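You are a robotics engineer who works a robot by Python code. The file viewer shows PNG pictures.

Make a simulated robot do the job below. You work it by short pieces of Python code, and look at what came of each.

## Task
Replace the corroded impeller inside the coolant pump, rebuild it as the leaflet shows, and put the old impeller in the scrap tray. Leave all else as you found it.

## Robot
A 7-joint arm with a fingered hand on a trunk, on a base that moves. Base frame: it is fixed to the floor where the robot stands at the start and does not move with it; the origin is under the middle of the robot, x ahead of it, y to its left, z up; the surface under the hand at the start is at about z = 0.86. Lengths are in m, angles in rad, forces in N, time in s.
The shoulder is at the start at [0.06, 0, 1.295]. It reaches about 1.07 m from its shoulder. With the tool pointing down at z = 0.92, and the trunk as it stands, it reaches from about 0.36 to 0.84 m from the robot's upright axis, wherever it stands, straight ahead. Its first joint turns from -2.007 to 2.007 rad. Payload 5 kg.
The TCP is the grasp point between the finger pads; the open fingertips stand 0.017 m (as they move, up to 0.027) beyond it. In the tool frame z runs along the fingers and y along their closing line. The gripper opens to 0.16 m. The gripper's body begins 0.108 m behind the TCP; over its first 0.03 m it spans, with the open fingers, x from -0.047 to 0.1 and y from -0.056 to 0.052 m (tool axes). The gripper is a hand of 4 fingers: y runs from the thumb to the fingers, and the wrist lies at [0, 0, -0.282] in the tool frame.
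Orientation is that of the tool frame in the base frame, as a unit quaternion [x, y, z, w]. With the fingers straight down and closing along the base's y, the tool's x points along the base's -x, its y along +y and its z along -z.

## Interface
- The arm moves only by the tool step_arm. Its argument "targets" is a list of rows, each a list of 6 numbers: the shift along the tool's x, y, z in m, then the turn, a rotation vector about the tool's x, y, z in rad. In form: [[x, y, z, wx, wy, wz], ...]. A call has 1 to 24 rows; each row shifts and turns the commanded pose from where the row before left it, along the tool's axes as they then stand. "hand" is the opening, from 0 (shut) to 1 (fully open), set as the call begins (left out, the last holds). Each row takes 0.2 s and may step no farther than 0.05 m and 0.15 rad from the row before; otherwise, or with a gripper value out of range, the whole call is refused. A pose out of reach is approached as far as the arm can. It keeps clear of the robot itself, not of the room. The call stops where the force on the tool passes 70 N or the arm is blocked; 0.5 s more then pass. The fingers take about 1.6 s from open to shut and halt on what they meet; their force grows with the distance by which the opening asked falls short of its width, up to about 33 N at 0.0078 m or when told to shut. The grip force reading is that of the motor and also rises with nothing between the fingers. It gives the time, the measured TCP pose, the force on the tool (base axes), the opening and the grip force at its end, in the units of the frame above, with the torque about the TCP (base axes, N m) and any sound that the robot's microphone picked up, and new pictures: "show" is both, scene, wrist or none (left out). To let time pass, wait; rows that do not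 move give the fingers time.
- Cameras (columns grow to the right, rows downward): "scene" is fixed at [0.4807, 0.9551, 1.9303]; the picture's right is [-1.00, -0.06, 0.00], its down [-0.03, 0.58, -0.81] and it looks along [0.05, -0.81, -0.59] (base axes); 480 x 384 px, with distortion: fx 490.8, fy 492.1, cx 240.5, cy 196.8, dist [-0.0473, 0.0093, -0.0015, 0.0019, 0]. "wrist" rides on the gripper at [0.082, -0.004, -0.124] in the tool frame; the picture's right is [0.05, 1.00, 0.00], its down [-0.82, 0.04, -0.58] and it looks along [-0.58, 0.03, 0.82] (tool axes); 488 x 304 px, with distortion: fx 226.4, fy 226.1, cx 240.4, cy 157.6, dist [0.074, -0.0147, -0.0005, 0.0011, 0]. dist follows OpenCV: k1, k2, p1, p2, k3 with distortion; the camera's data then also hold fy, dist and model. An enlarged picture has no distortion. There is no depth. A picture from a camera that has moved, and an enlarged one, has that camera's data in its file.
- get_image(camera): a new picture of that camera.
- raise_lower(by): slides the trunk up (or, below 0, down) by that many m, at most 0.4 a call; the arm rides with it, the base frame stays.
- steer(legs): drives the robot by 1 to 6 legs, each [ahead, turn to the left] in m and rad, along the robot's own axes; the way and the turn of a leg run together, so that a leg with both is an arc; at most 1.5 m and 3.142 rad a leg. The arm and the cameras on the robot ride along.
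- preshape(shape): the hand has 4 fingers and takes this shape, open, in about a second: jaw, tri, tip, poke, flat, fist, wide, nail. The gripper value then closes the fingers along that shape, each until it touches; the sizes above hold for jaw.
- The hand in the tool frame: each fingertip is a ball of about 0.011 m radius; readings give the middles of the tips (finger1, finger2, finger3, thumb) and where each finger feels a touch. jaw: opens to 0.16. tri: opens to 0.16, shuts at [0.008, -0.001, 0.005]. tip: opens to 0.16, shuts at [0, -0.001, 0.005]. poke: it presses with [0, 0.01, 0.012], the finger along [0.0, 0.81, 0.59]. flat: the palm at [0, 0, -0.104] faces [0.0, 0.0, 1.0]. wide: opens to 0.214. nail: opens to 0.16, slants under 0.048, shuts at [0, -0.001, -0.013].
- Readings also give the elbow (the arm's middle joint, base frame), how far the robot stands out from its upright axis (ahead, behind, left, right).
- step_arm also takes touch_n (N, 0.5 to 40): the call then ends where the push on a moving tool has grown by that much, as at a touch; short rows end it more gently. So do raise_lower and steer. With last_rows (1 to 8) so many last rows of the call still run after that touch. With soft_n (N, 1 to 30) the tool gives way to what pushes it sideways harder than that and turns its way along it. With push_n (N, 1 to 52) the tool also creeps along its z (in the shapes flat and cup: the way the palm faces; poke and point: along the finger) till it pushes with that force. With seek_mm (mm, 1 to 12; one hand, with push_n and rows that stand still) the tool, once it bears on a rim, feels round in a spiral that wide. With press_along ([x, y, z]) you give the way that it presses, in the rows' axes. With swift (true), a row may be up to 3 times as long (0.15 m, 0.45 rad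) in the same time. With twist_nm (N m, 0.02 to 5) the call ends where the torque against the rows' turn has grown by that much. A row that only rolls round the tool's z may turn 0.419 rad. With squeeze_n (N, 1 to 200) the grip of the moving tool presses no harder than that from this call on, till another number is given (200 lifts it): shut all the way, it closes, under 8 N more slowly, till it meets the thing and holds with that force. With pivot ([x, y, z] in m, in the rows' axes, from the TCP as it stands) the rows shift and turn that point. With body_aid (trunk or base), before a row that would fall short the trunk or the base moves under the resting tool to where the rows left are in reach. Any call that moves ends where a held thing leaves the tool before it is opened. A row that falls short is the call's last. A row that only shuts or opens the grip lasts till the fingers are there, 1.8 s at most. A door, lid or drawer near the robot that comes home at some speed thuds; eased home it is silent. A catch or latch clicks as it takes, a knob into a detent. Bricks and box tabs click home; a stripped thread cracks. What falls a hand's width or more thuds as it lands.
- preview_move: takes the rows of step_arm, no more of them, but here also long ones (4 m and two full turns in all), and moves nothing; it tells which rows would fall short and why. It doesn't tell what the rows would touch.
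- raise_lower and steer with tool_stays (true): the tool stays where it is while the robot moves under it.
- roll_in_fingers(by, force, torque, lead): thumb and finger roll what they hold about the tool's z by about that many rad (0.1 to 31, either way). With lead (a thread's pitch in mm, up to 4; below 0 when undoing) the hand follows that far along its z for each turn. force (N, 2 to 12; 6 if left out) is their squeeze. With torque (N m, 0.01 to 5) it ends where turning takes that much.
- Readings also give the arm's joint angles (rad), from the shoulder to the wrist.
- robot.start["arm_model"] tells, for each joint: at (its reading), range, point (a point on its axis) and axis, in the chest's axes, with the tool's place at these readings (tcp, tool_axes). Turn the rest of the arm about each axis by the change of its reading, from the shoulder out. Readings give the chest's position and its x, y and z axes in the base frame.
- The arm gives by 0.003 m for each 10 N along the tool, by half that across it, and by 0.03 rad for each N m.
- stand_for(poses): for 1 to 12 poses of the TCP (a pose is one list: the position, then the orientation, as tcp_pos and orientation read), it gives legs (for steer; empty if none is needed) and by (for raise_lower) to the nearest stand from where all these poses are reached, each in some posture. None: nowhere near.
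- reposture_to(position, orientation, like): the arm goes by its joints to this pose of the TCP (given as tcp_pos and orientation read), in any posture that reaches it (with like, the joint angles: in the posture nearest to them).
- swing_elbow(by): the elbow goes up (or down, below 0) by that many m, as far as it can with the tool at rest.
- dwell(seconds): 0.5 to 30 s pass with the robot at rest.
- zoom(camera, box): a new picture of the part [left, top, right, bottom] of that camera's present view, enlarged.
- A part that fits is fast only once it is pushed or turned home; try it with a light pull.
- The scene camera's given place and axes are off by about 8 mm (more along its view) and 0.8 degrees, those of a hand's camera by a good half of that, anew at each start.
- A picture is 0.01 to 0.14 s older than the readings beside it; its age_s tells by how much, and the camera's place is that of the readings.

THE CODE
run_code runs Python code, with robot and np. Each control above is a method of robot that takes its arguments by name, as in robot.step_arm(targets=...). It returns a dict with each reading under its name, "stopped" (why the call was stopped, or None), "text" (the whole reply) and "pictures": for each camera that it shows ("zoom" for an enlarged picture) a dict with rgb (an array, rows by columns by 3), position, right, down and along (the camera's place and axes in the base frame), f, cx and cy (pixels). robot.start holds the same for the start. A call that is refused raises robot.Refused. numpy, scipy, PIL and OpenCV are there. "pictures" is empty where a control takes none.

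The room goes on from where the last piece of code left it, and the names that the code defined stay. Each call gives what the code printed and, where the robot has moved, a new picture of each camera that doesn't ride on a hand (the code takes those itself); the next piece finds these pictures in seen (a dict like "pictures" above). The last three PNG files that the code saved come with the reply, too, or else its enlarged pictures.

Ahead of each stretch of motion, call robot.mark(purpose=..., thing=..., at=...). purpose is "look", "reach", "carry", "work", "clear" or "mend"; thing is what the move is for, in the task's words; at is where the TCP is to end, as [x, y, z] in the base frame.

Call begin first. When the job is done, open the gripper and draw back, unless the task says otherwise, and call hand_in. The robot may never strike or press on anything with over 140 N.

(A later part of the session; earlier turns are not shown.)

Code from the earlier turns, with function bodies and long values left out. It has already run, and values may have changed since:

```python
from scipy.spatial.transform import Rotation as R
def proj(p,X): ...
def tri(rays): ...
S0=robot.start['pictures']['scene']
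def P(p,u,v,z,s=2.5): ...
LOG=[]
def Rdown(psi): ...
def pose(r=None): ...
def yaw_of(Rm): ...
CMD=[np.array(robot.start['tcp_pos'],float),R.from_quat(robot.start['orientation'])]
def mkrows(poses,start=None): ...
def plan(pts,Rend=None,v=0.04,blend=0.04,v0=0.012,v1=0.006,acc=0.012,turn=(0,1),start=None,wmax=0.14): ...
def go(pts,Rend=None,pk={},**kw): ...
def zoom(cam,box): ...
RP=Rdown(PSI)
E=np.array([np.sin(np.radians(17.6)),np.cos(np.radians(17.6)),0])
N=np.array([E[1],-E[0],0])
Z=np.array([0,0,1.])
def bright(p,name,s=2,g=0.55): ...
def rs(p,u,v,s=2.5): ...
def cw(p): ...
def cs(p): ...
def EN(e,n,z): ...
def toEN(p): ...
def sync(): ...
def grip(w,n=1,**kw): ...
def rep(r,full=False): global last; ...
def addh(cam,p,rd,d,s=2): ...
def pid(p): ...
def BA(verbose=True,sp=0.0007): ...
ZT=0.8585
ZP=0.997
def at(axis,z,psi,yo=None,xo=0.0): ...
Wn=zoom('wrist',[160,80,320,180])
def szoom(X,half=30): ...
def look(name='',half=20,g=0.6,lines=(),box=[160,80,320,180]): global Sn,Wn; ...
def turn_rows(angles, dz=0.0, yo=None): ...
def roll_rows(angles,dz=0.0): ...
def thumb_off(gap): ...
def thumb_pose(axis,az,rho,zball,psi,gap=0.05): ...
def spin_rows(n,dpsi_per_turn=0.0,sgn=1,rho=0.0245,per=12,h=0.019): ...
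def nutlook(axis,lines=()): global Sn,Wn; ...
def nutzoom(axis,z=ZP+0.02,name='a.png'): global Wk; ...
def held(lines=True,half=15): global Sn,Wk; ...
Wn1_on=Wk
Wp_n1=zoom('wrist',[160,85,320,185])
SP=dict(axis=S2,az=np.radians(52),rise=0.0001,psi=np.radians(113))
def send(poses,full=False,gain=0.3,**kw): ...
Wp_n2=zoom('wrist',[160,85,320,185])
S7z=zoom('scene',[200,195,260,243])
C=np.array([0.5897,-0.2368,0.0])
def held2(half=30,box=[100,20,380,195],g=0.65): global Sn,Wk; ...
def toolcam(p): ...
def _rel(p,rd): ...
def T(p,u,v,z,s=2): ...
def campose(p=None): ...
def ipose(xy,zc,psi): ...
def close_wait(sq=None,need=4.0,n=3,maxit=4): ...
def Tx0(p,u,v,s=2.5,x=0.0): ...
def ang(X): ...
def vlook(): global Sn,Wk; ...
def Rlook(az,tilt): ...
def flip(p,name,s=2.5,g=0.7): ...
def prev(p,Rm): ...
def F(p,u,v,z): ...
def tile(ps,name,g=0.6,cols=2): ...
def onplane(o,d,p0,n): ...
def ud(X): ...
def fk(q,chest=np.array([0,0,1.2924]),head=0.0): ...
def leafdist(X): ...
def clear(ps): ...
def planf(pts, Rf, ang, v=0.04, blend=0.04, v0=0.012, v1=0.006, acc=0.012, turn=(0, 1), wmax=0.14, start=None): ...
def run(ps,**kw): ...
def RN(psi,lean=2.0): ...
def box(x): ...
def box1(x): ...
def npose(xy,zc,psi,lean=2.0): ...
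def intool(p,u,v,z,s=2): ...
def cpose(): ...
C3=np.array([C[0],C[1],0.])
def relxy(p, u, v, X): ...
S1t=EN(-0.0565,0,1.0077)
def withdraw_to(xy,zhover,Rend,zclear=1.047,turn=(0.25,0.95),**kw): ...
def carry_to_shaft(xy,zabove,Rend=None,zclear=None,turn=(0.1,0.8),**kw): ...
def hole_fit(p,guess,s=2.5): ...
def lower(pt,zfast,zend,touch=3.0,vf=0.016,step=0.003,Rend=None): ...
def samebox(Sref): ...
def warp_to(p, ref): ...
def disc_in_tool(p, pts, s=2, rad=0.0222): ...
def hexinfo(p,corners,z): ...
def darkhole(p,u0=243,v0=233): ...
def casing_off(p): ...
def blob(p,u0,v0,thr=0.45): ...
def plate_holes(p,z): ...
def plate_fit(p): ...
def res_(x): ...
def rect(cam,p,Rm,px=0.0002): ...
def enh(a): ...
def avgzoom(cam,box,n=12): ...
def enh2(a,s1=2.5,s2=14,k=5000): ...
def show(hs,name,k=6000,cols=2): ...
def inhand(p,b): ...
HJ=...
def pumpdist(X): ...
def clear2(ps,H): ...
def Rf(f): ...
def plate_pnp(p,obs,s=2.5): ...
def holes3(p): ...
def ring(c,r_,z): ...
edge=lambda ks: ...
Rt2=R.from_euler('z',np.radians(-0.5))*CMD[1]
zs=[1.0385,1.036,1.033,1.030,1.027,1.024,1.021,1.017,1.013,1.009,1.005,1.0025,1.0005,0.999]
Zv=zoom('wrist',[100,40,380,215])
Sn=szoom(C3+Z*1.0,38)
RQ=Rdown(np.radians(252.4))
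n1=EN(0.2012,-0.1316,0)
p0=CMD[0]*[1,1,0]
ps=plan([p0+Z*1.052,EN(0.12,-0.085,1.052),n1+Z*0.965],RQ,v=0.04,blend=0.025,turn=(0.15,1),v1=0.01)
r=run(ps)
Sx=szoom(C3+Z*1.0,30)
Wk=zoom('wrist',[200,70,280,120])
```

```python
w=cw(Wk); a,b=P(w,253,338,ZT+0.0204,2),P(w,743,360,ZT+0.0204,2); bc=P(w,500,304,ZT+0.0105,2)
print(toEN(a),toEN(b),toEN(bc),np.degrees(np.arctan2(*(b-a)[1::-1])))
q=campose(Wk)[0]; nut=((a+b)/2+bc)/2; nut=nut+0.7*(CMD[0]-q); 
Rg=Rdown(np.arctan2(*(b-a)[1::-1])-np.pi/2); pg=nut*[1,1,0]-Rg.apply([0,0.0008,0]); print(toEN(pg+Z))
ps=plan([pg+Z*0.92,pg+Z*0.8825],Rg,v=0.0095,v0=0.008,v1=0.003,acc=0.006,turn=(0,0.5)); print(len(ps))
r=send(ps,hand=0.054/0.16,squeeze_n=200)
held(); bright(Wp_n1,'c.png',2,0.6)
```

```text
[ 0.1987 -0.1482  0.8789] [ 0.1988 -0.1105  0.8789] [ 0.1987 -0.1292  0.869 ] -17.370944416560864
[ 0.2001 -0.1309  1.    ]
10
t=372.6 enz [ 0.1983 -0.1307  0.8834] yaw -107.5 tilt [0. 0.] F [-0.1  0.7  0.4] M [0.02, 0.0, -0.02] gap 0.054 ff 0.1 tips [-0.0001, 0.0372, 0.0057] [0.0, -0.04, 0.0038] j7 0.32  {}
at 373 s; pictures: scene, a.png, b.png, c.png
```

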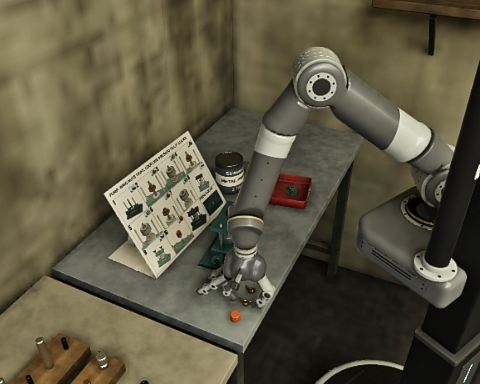

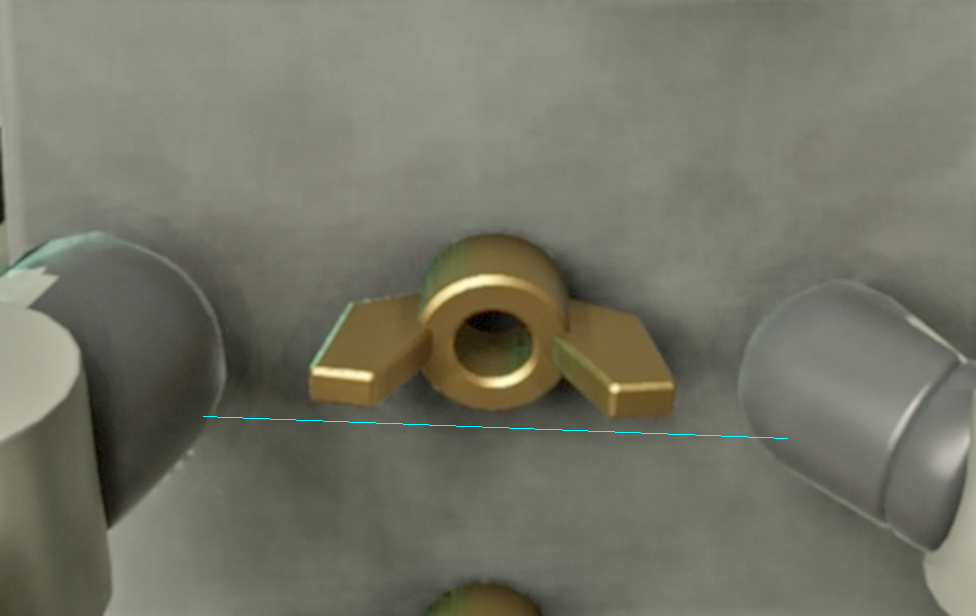

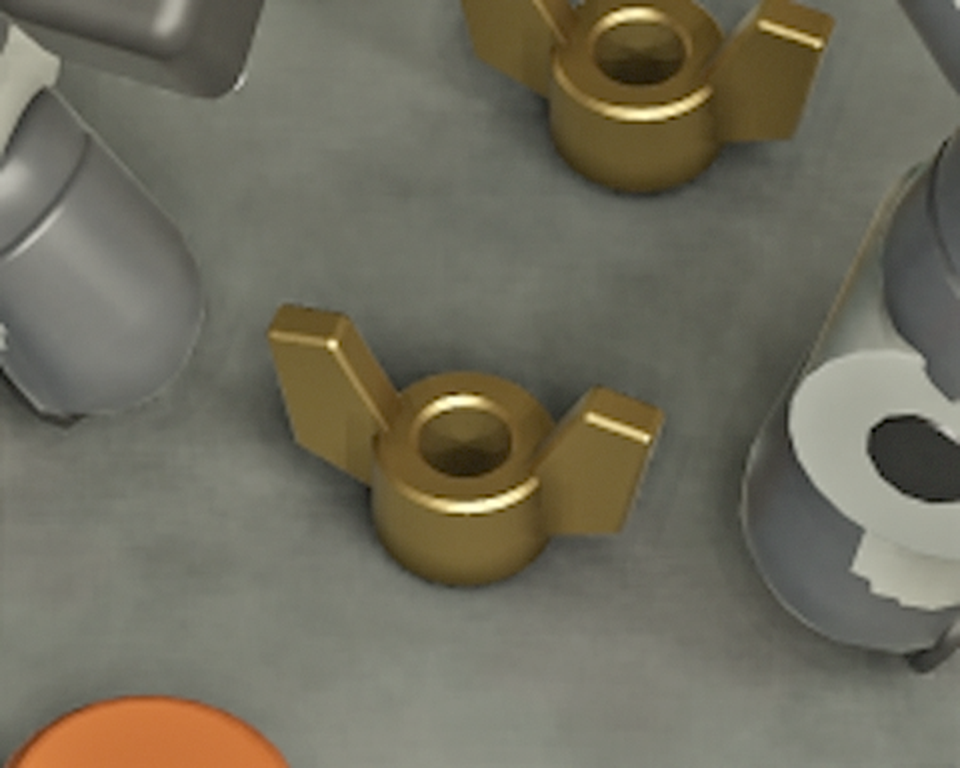

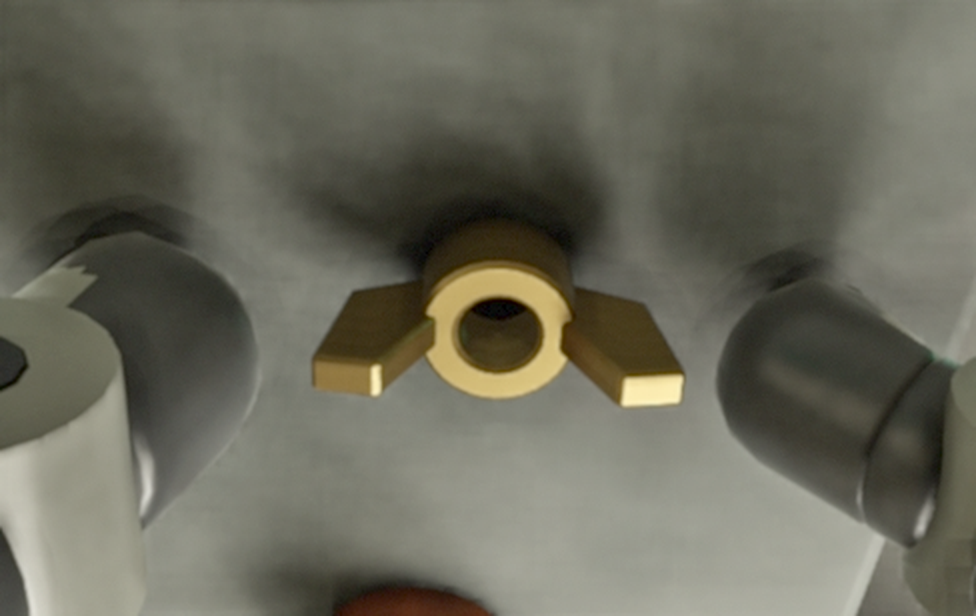

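```python
r=send([(CMD[0]+CMD[1].apply([-0.0022,-0.0004,0.0022]),CMD[1])]*2,hand=0.046/0.16)
held(); Wpre=Wk
r=grip(0.024,n=4,squeeze_n=7); print(r['fingertips'])
held(); Wg_n1=Wk; bright(Wpre,'c.png',2,0.6)
```

```text
t=373.5 enz [ 0.1971 -0.1328  0.8797] yaw -107.5 tilt [-0.07  0.09] F [ 0.4 -0.   0. ] M [-0.04, 0.0, -0.01] gap 0.0445 ff 0.0 tips [-0.0003, 0.0335, 0.0057] [-0.0006, -0.0349, 0.0041] j7 0.32  {}
t=375.2 enz [ 0.1972 -0.1327  0.8797] yaw -107.5 tilt [-0.07  0.09] F [0.  0.  0.1] M [0.01, 0.05, 0.0] gap 0.0337 ff 6.9 tips [0.0002, 0.0268, 0.0061] [0.0007, -0.0297, 0.0039] j7 0.32  {'touch': [None, [-0.0007, 0.0181, 0.0042], None, [0.0004, -0.0189, 0.0018]]}
[[0.0301, 0.1034, 0.0014], [0.0002, 0.0268, 0.0061], [-0.03, 0.1047, 0.0003], [0.0007, -0.0297, 0.0039]]
at 375 s; pictures: scene, a.png, b.png, c.png
```

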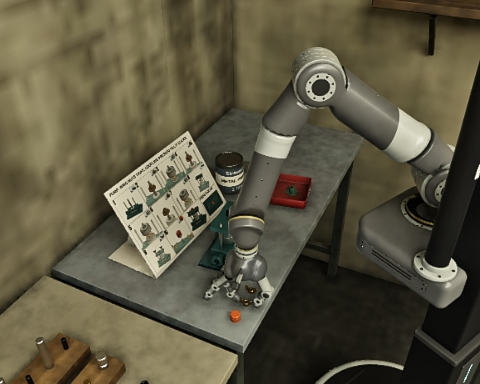

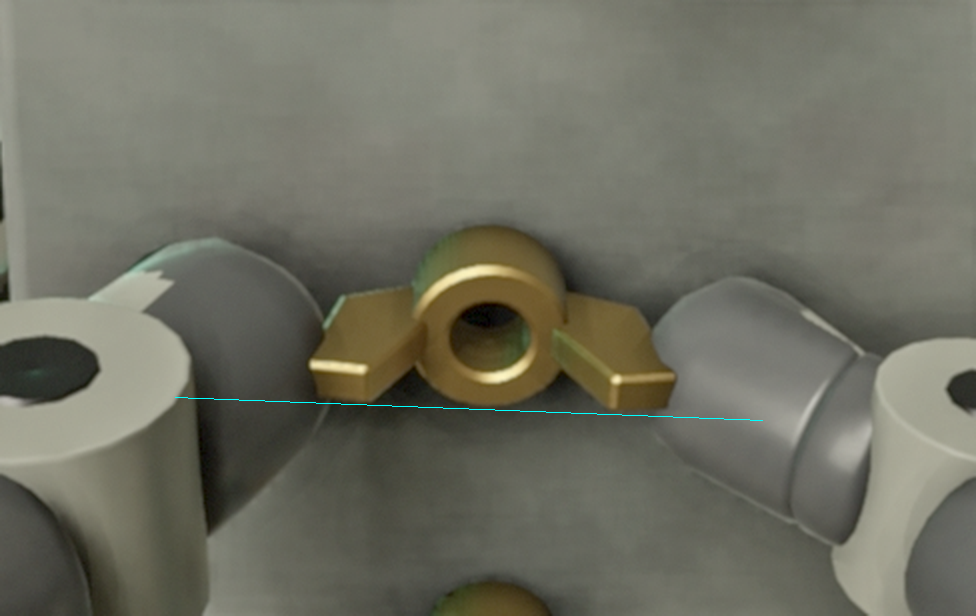

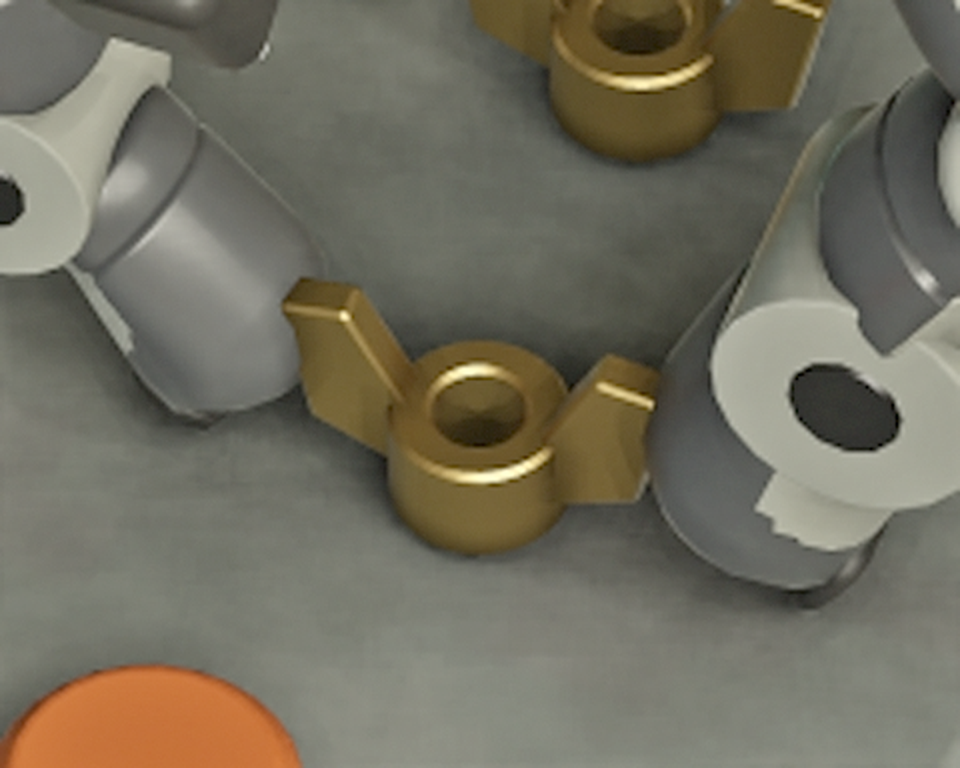

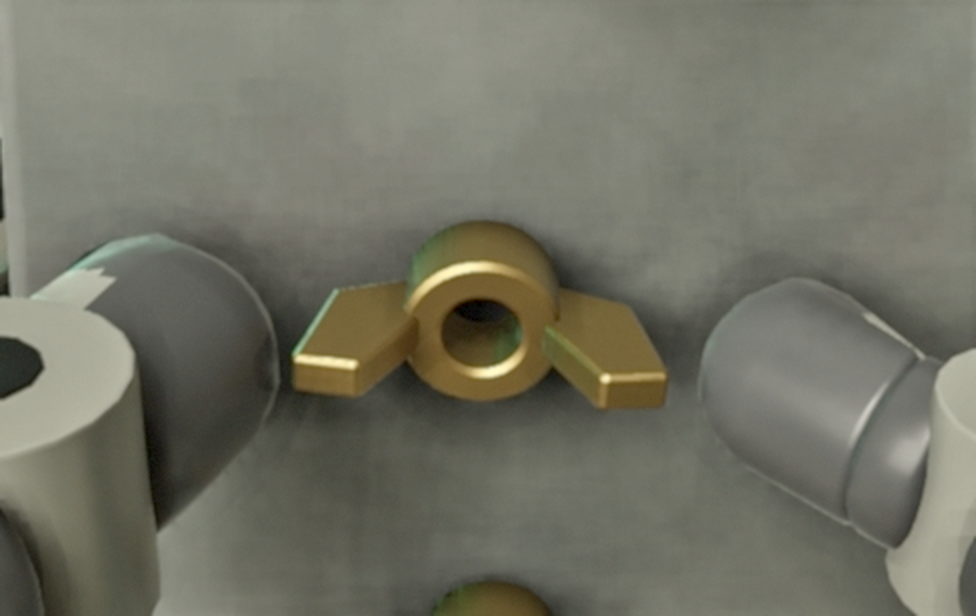

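```python
noff=T(Wg_n1,490,337,0.0115); print(noff,T(Wg_n1,491,388,0.0015))
noff=(noff+T(Wg_n1,491,388,0.0015))/2*[1,1,0]
pt=S1t*[1,1,0]-RQ.apply(noff); print(toEN(pt+Z))
robot.mark(purpose='carry',thing='wing nut',at=[float(pt[0]),float(pt[1]),1.025])
p0=CMD[0].copy()
r=go([p0+Z*0.07,EN(0.15,-0.115,1.05),pt+E*0.02-N*0.01+Z*1.05,pt+Z*1.0345],RQ,pk=dict(v=0.035,v0=0.006,blend=0.022,v1=0.003,acc=0.008))
print(r['fingertips'])
held(half=12)
```

```text
[0.0015 0.0001 0.0115] [0.0015 0.0002 0.0015]
[-0.058  -0.0001  1.    ]
t=379.0 enz [-0.0581  0.0018  1.0333] yaw -107.5 tilt [-0.07  0.09] F [0.8 0.8 0.3] M [-0.01, -0.01, -0.04] gap 0.0333 ff 7.4 tips [0.0002, 0.0268, 0.0061] [0.0007, -0.0297, 0.0039] j7 -0.39  {'touch': [None, [0.0003, 0.0181, 0.0039], None, [0.0, -0.0177, 0.0022]]}
[[0.0297, 0.1, 0.0027], [0.0002, 0.0268, 0.0061], [-0.03, 0.0933, 0.0041], [0.0007, -0.0297, 0.0039]]
at 379 s; pictures: scene, a.png, b.png
```

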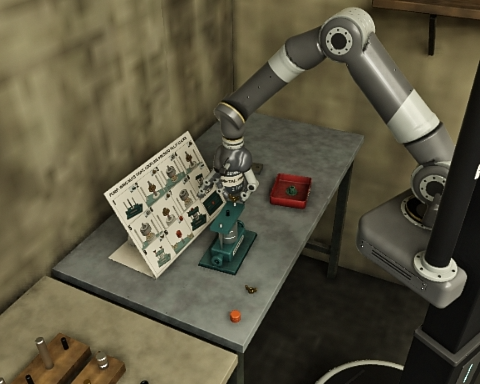

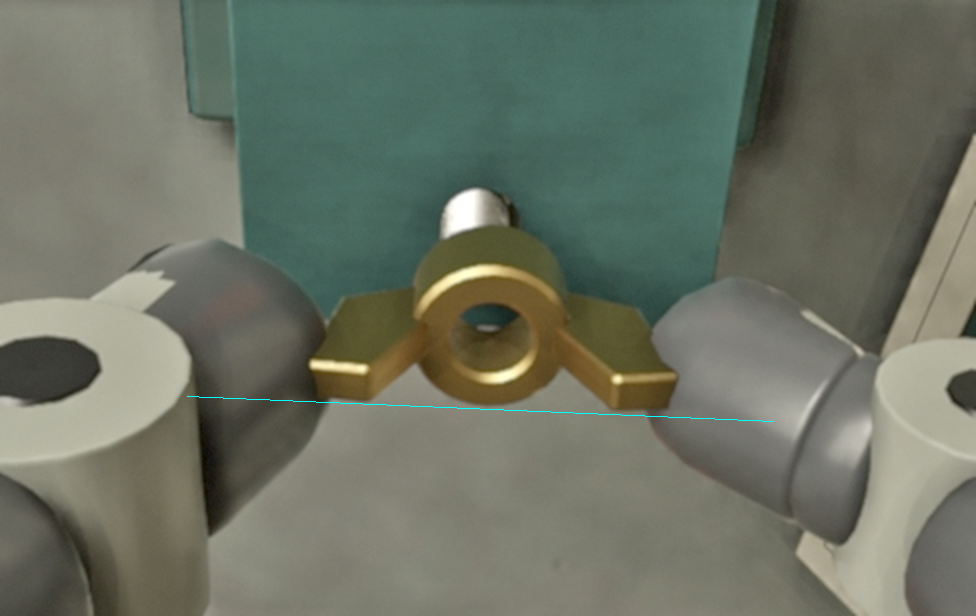

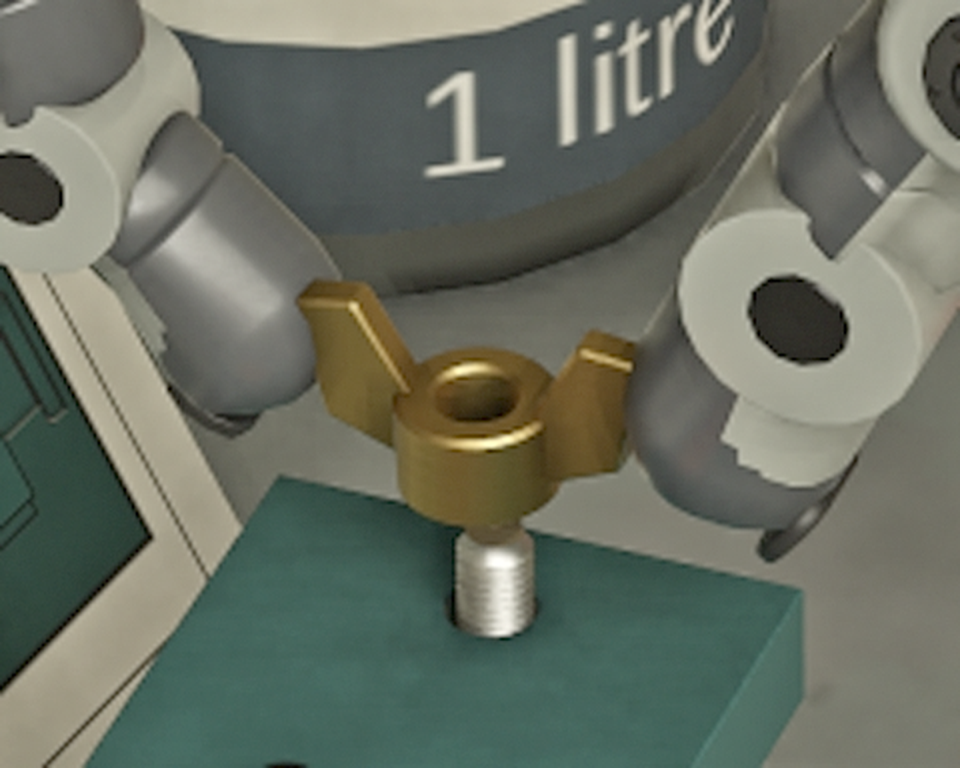

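```python
q,Rq=campose(Wk); w=cw(Wk)
edge=P(w,477,188,ZP,2); print('stud foot near edge',toEN(edge),'read',toEN(q),'cmd',toEN(CMD[0]),'nut axis',toEN(q+Rq.apply(noff)))
s_=cs(Sn)
# stereo: nut's boss top and the stud's foot
Xb,res=tri([rs(w,490,337,2),rs(s_,473,391,2)]); print('boss',toEN(Xb),res)
Xs,res=tri([rs(w,477,217,2),rs(s_,496,614,2)]); print('stud foot',toEN(Xs),res)
print('scene only: boss',toEN(P(s_,473,391,q[2]-0.0115,2)),'foot',toEN(P(s_,496,614,ZP,2)))
```

```text
stud foot near edge [-0.0501  0.0007  0.997 ] read [-0.0574  0.0025  1.0332] cmd [-0.058   0.0005  1.0341] nut axis [-0.0559  0.0026  1.0332]
boss [-0.0541  0.0018  1.0258] [0.0007781818640798411, 0.0007781818640797464]
stud foot [-0.054  -0.      0.9981] [0.001024561096771866, 0.0010245610967721003]
scene only: boss [-0.06    0.0034  1.0217] foot [-0.0562 -0.0002  0.997 ]
at 379 s; pictures: none, as the robot has not moved
```

```python
p0=CMD[0]+0.0008*E-0.0019*N
r=send([(np.array([p0[0],p0[1],z]),CMD[1]) for z in (1.0335,1.031,1.029,1.027,1.0255,1.024,1.023)],touch_n=2.0)
held(half=12)
```

```text
t=381.2 enz [-0.0566 -0.002   1.0226] yaw -107.5 tilt [-0.07  0.09] F [-0.9  2.4 -1.6] M [-0.04, -0.03, 0.0] gap 0.0333 ff 6.7 tips [0.0002, 0.0268, 0.0061] [0.0007, -0.0297, 0.0039] j7 -0.38 STOP:stopped in row 7: the force on the tool changed by as much as was asked; the commanded pose now lies on the row's line, as far along as the tool got {'touch': [None, [0.0006, 0.0178, 0.0043], None, [-0.0004, -0.0179, 0.0022]], 'stopped in row 7': "the force on the tool changed by as much as was asked; the commanded pose now lies on the row's line, as far along as the tool got"}
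   >> stopped in row 7: the force on the tool changed by as much as was asked; the commanded pose now lies on the row's line, as far along as the tool got
at 381 s; pictures: scene, a.png, b.png
```

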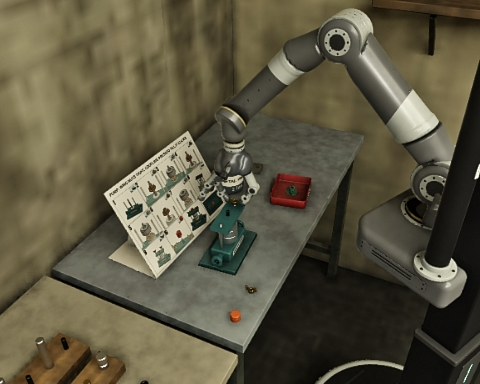

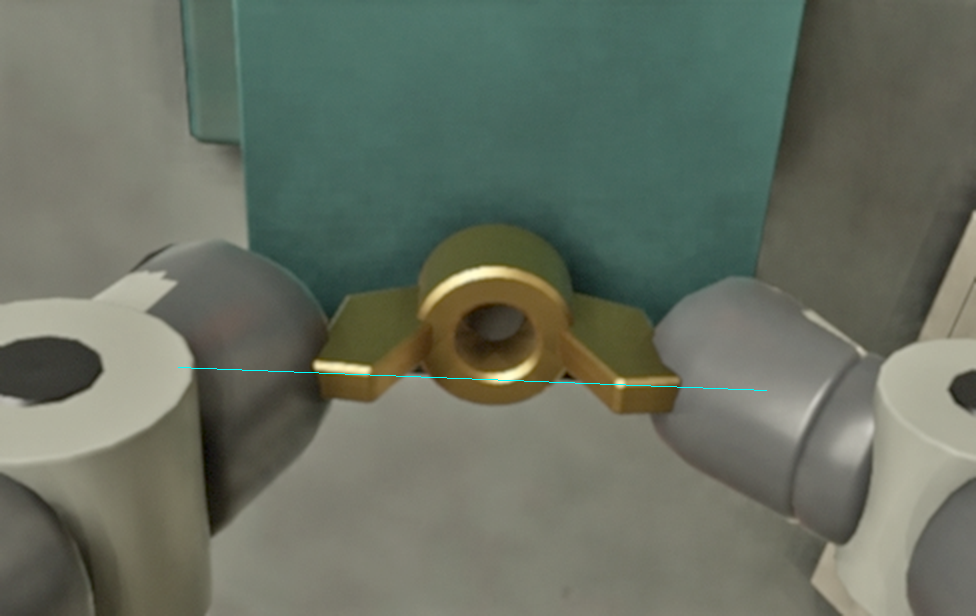

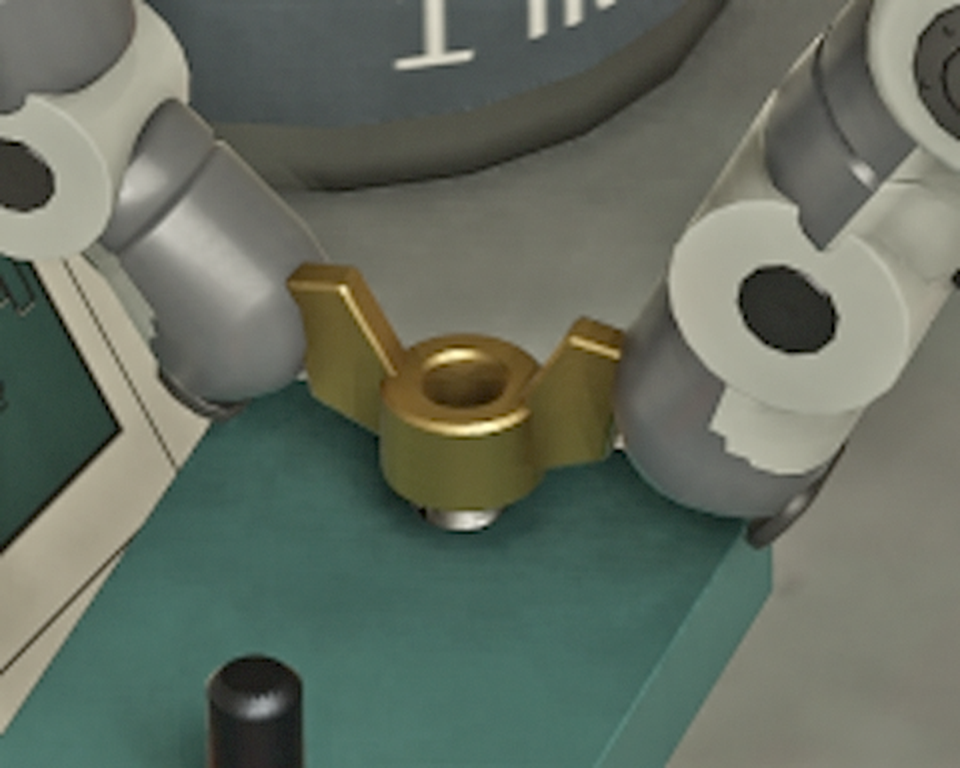

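```python
robot.mark(purpose='work',thing='wing nut',at=[float(S1t[0]),float(S1t[1]),1.022])
def zaxis(cam,u,v,ax,s=2):
    o,d=rs(cam,u,v,s); t=((ax-o)[:2]@d[:2])/(d[:2]@d[:2]); X=o+t*d; return X[2],np.linalg.norm((X-ax)[:2])
print('boss top now',zaxis(cs(Sn),463,377,S1t)); Sn_start=Sn
piv=[0.0015,0.0006,0.0]
sh=CMD[1].inv().apply(0.0007*N-0.0003*E-Z*0.0006)
rows=[[float(sh[0]),float(sh[1]),float(sh[2]),0,0,0.1]]+[[0,0,0,0,0,0.2765]]*11
try:
    r=robot.step_arm(targets=rows,pivot=piv,twist_nm=0.25)
except robot.Refused as e:
    print('refused',e)
    rows=[[float(sh[0]),float(sh[1]),float(sh[2]),0,0,0.09]]+[[0,0,0.00002,0,0,0.1453]]*21
    r=robot.step_arm(targets=rows,pivot=piv,twist_nm=0.25)
rep(r); sync()
held(half=12); Sn=szoom(S1t+Z*0.005,12); bright(Sn,'b.png',2,0.6)
```

```text
boss top now (np.float64(1.0132169384358898), np.float64(4.44458278029748e-05))
t=384.1 enz [-0.0549  0.0008  1.0219] yaw 72.4 tilt [ 0.23 -0.12] F [ 1.7 -2.8 -2.2] M [0.03, 0.01, 0.04] gap 0.0331 ff 7.7 tips [-0.0005, 0.0275, 0.0061] [-0.0004, -0.0281, 0.004] j7 2.18  {'touch': [None, [0.0003, 0.0188, 0.0038], None, [0.0004, -0.0174, 0.0007]]}
at 384 s; pictures: scene, a.png, b.png
```

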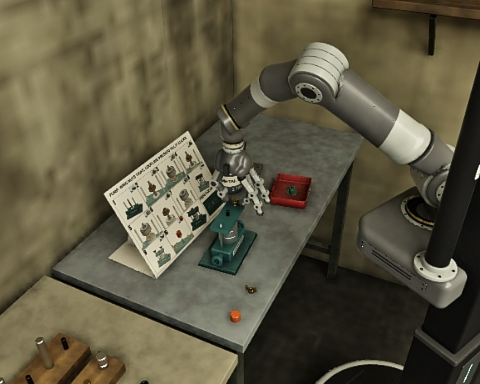

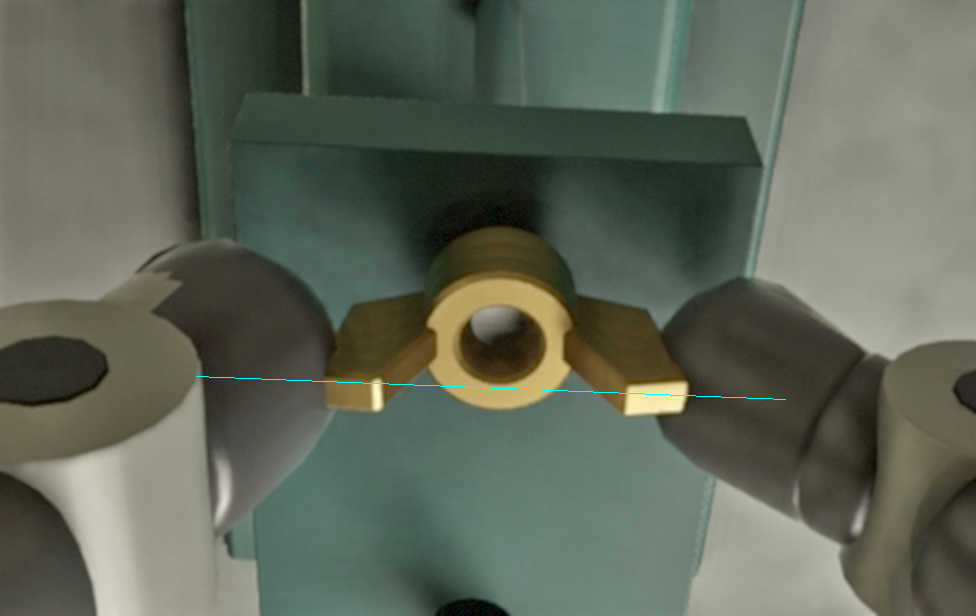

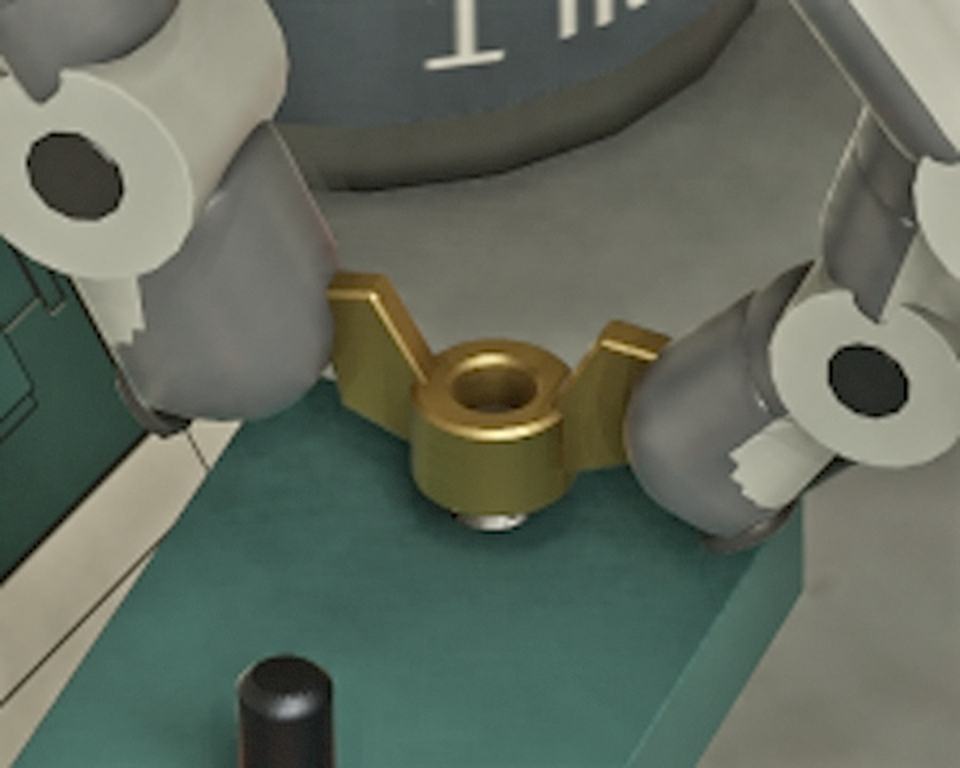

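```python
print('boss top',zaxis(cs(Sn),495,382,S1t))
r=grip(0.05,n=1,squeeze_n=200)
SP.update(axis=S1t*[1,1,0],az=np.radians(-17.6),rise=0.0057+0.0005,psi=np.radians(72.4))
ps=[]
for rho in (0.035,0.030,0.025): ps+=spin_rows(1,sgn=-1,rho=rho)
ps+=spin_rows(44,sgn=-1,rho=0.023)
print(len(ps),np.linalg.norm(np.array(mkrows(ps))[:,:3],axis=1).max(),toEN(ps[0][0]),toEN(CMD[0]))
r=send(ps[:24])
if not r['stopped'] and np.linalg.norm(r['ft_force'])<7: r=send(ps[24:])
Sn=szoom(S1t+Z*0.005,12); bright(Sn,'b.png',2,0.6)
Wk=zoom('wrist',[100,40,320,178]); bright(Wk,'a.png',2,0.6); print(np.degrees(SP['az'])%360,SP['rise'])
```

```text
boss top (np.float64(1.0125826581946142), np.float64(0.00017812916073709314))
t=385.6 enz [-0.0548  0.0011  1.0237] yaw 72.6 tilt [ 0.07 -0.09] F [ 0.3 -0.8 -0.6] M [0.02, -0.02, 0.01] gap 0.0494 ff 0.2 tips [-0.0004, 0.0355, 0.0067] [0.0006, -0.0371, 0.004] j7 2.17  {}
47 0.02165244331598935 [-0.074  -0.0082  1.0267] [-0.0549  0.0008  1.0219]
t=391.0 enz [-0.0564 -0.0147  1.026 ] yaw 72.8 tilt [-0.24  0.53] F [ 0.5 -0.3 -0.5] M [0.01, -0.01, 0.06] gap 0.0529 ff 0.1 tips [-0.0004, 0.0355, 0.0067] [-0.0002, -0.0419, 0.0053] j7 2.17  {'touch': [None, None, None, [0.0056, -0.0321, 0.0053]]}
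t=396.1 enz [-0.0438 -0.02    1.0226] yaw 72.5 tilt [ 0.07 -0.09] F [ 1.4 -1.3  1. ] M [-0.02, 0.02, 0.05] gap 0.0511 ff 0.0 tips [-0.0004, 0.0355, 0.0067] [0.0001, -0.0398, 0.0055] j7 2.18  {'touch': [None, None, None, [0.0112, -0.0377, 0.0041]]}
12.400000000001 0.001304166666666675
at 396 s; pictures: scene, b.png, a.png
```

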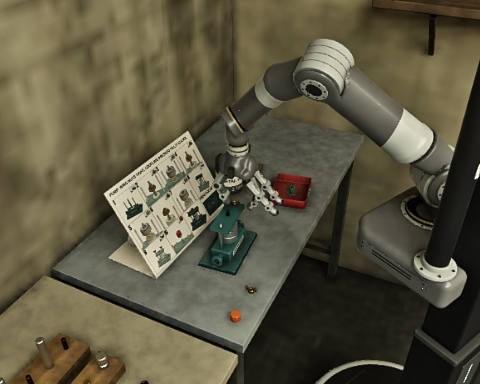

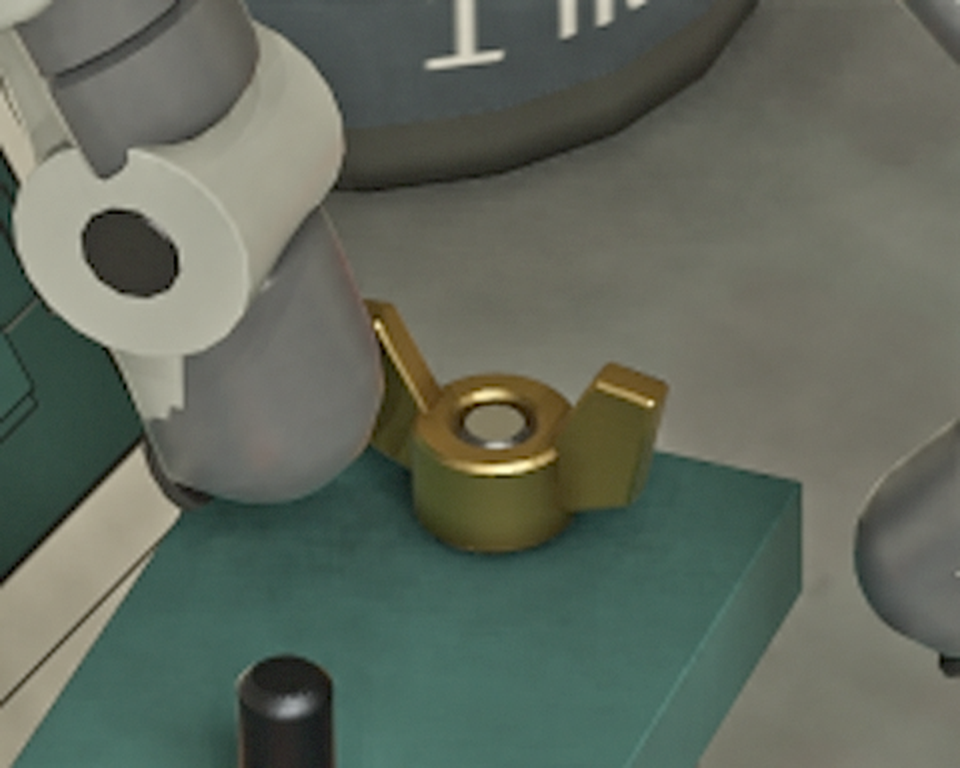

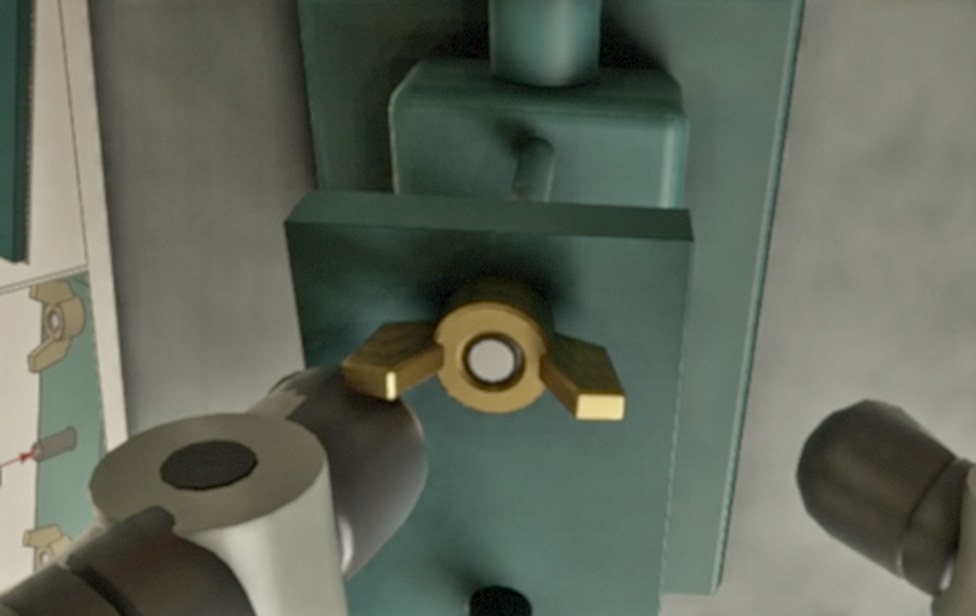

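```python
cands=[(k,v) for k,v in globals().items() if isinstance(v,dict) and 'rgb' in v and 'position' in v and np.linalg.norm(v['position']-S0['position'])<1e-6 and v['f']>1500]
for k,v in cands:
    u,vv=proj(v,S1t); print(k,round(v['f']),round(u),round(vv),end=' | ')
Sn_run=Sn
tile([warp_to(globals()[k],Sn) for k in ('S2z','Sg','S3','SgA','Sg3')]+[Sn],'a.png',cols=2)
```

```text
ZA 3511 282 51 | ZB 3356 291 -124 | ZC 3614 512 102 | Zk 3126 476 -147 | Za 4720 450 209 | Zc 2906 177 365 | Sx 3920 291 87 | Zs 2768 205 394 | S2z 3364 270 218 | Zt 2898 189 -669 | Zl 2916 625 -226 | Sg 3891 244 -691 | Nz 7536 383 -102 | Sg2 5827 245 -1166 | SgA 3925 275 134 | SgB 3925 275 174 | Sg3 5827 233 -1166 | Sn 7536 245 205 | S7z 3920 275 55 | S_pl_on 3920 291 79 | S_pl_up 3925 291 166 | S8 4710 282 18 | S9 5887 292 -37 | S_i3_on 7536 353 -71 | S_i3_up 5887 328 190 | S10 5887 292 -37 | S11 5887 292 -97 | S12 5887 292 -157 | St 7536 337 -87 | S13 5887 292 -169 | Zd 1566 30 325 | zl 3144 172 -790 | zw 2787 117 1165 | zb 3855 1209 1104 | S_new_seated 7536 337 -316 | Sp 2605 397 -107 | SpA 4576 645 -336 | Sq 5352 211 185 | Sn_start 7536 230 205 |
at 396 s; pictures: a.png
```

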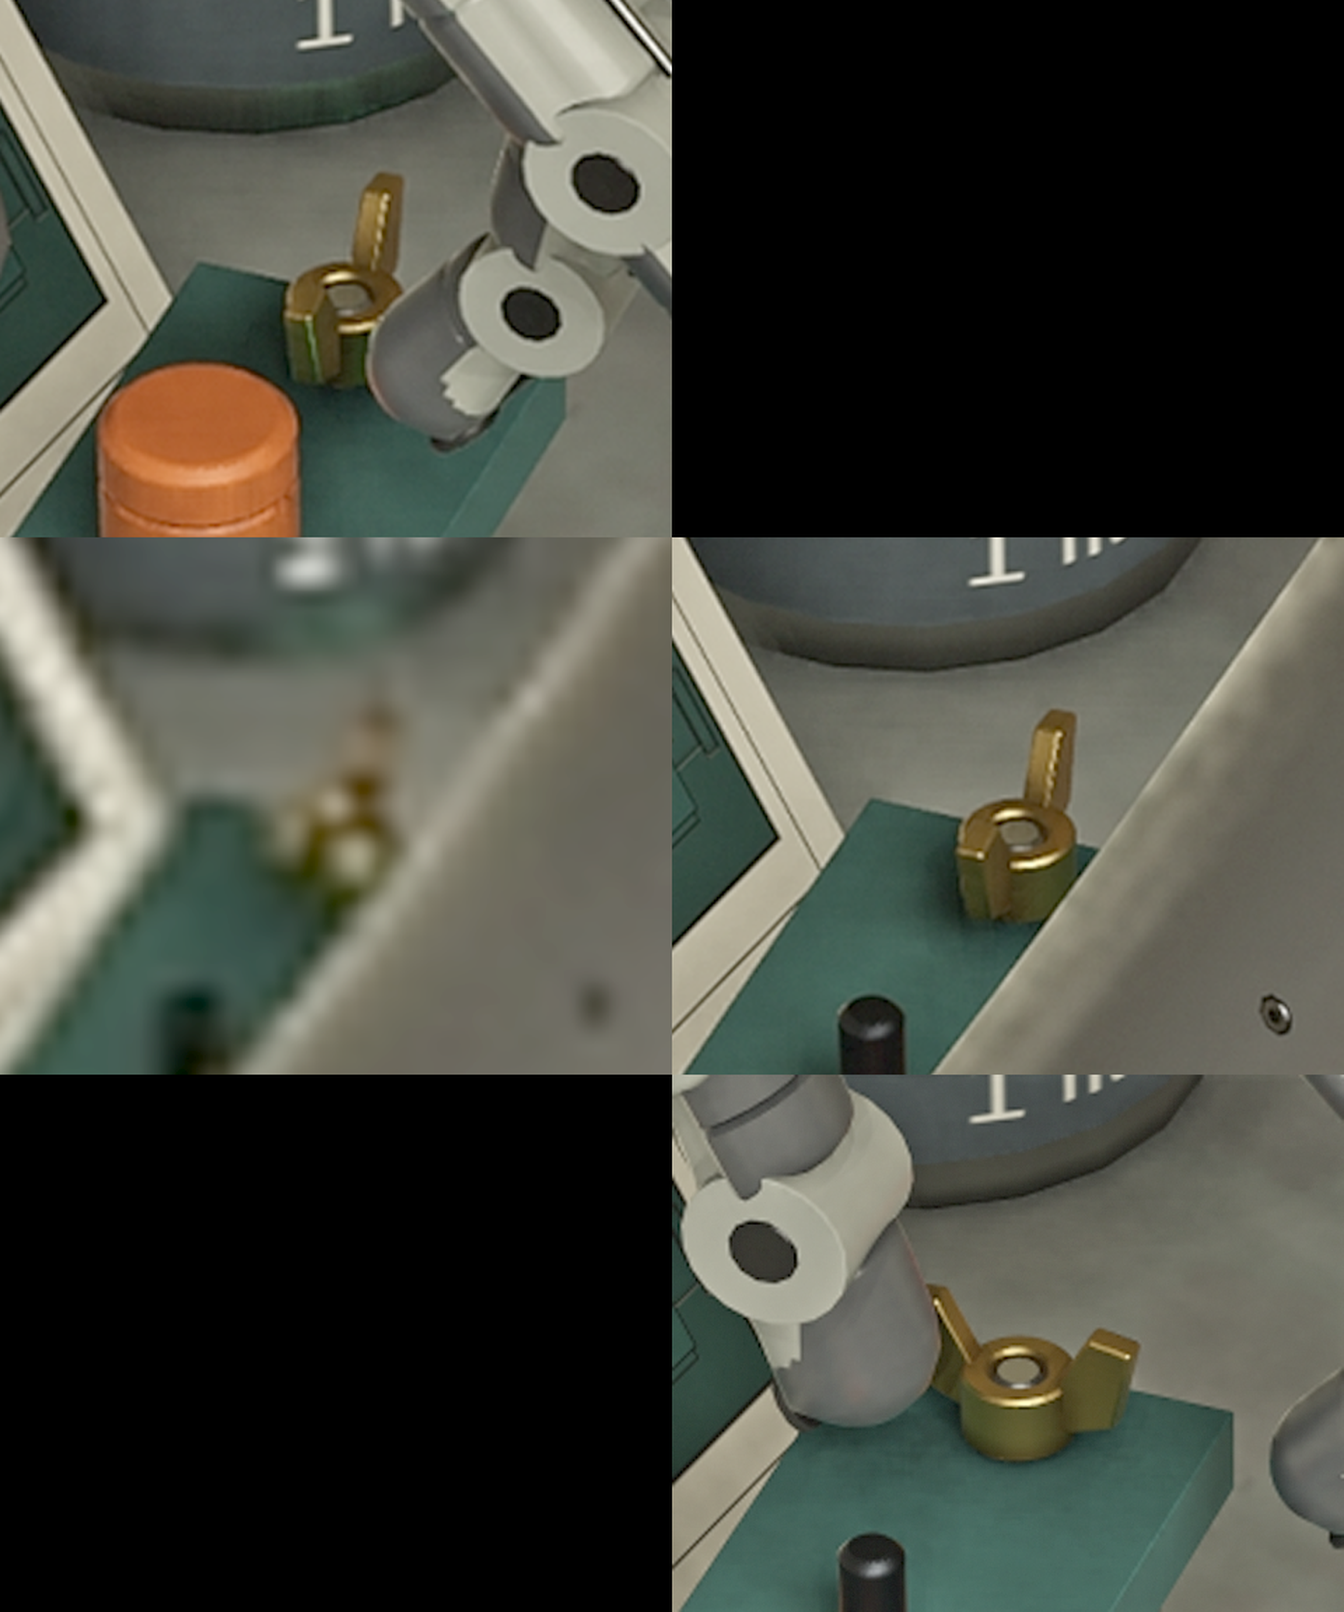

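```python
n2=EN(0.1485,-0.1300,0)
robot.mark(purpose='reach',thing='wing nut',at=[float(n2[0]),float(n2[1]),0.881])
p0=CMD[0].copy(); a=p0+E*0.004+N*0.002+Z*0.004
ps=plan([a,a*[1,1,0]+Z*1.052,EN(0.10,-0.11,1.05),n2+Z*0.96,n2+Z*0.8835],RP,v=0.04,v0=0.008,blend=0.018,v1=0.003)
HT=[([x,0.125,-0.015],0.014) for x in (0.03,-0.03)]+[([0,0.036,0.006],0.014),([0,-0.038,0.004],0.0165),([0,-0.057,-0.018],0.016),([0,-0.08,-0.045],0.02),([0.082,-0.004,-0.124],0.02)]+[([sx*0.035,sy*0.04,-0.135],0.018) for sx in (1,-1) for sy in (1,-1)]
def pumpdist2(X):
    e,n,z=(X-C3)@E,(X-C3)@N,X[2]
    return min(pumpdist(X),np.linalg.norm([max(abs(e)-0.0705,0),max(abs(n)-0.029,0),max(z-ZP,0,0.9837-z)]))
print(len(ps),np.round([min(pumpdist2(p+Rm.apply(h))-r_ for h,r_ in HT) for p,Rm in ps],3))
r=run(ps)
held(); bright(Wp_n2,'c.png',2,0.6)
```

```text
12 [0.015 0.025 0.015 0.033 0.037 0.051 0.052 0.055 0.061 0.053 0.042 0.038]
t=399.1 enz [ 0.1494 -0.1305  0.884 ] yaw 72.3 tilt [-0.02 -0.16] F [-0.4  0.1  0.1] M [-0.03, -0.04, -0.04] gap 0.0491 ff 0.1 tips [-0.0004, 0.0355, 0.0067] [0.0008, -0.0388, 0.005] j7 2.36  {}
at 399 s; pictures: scene, a.png, b.png, c.png
```

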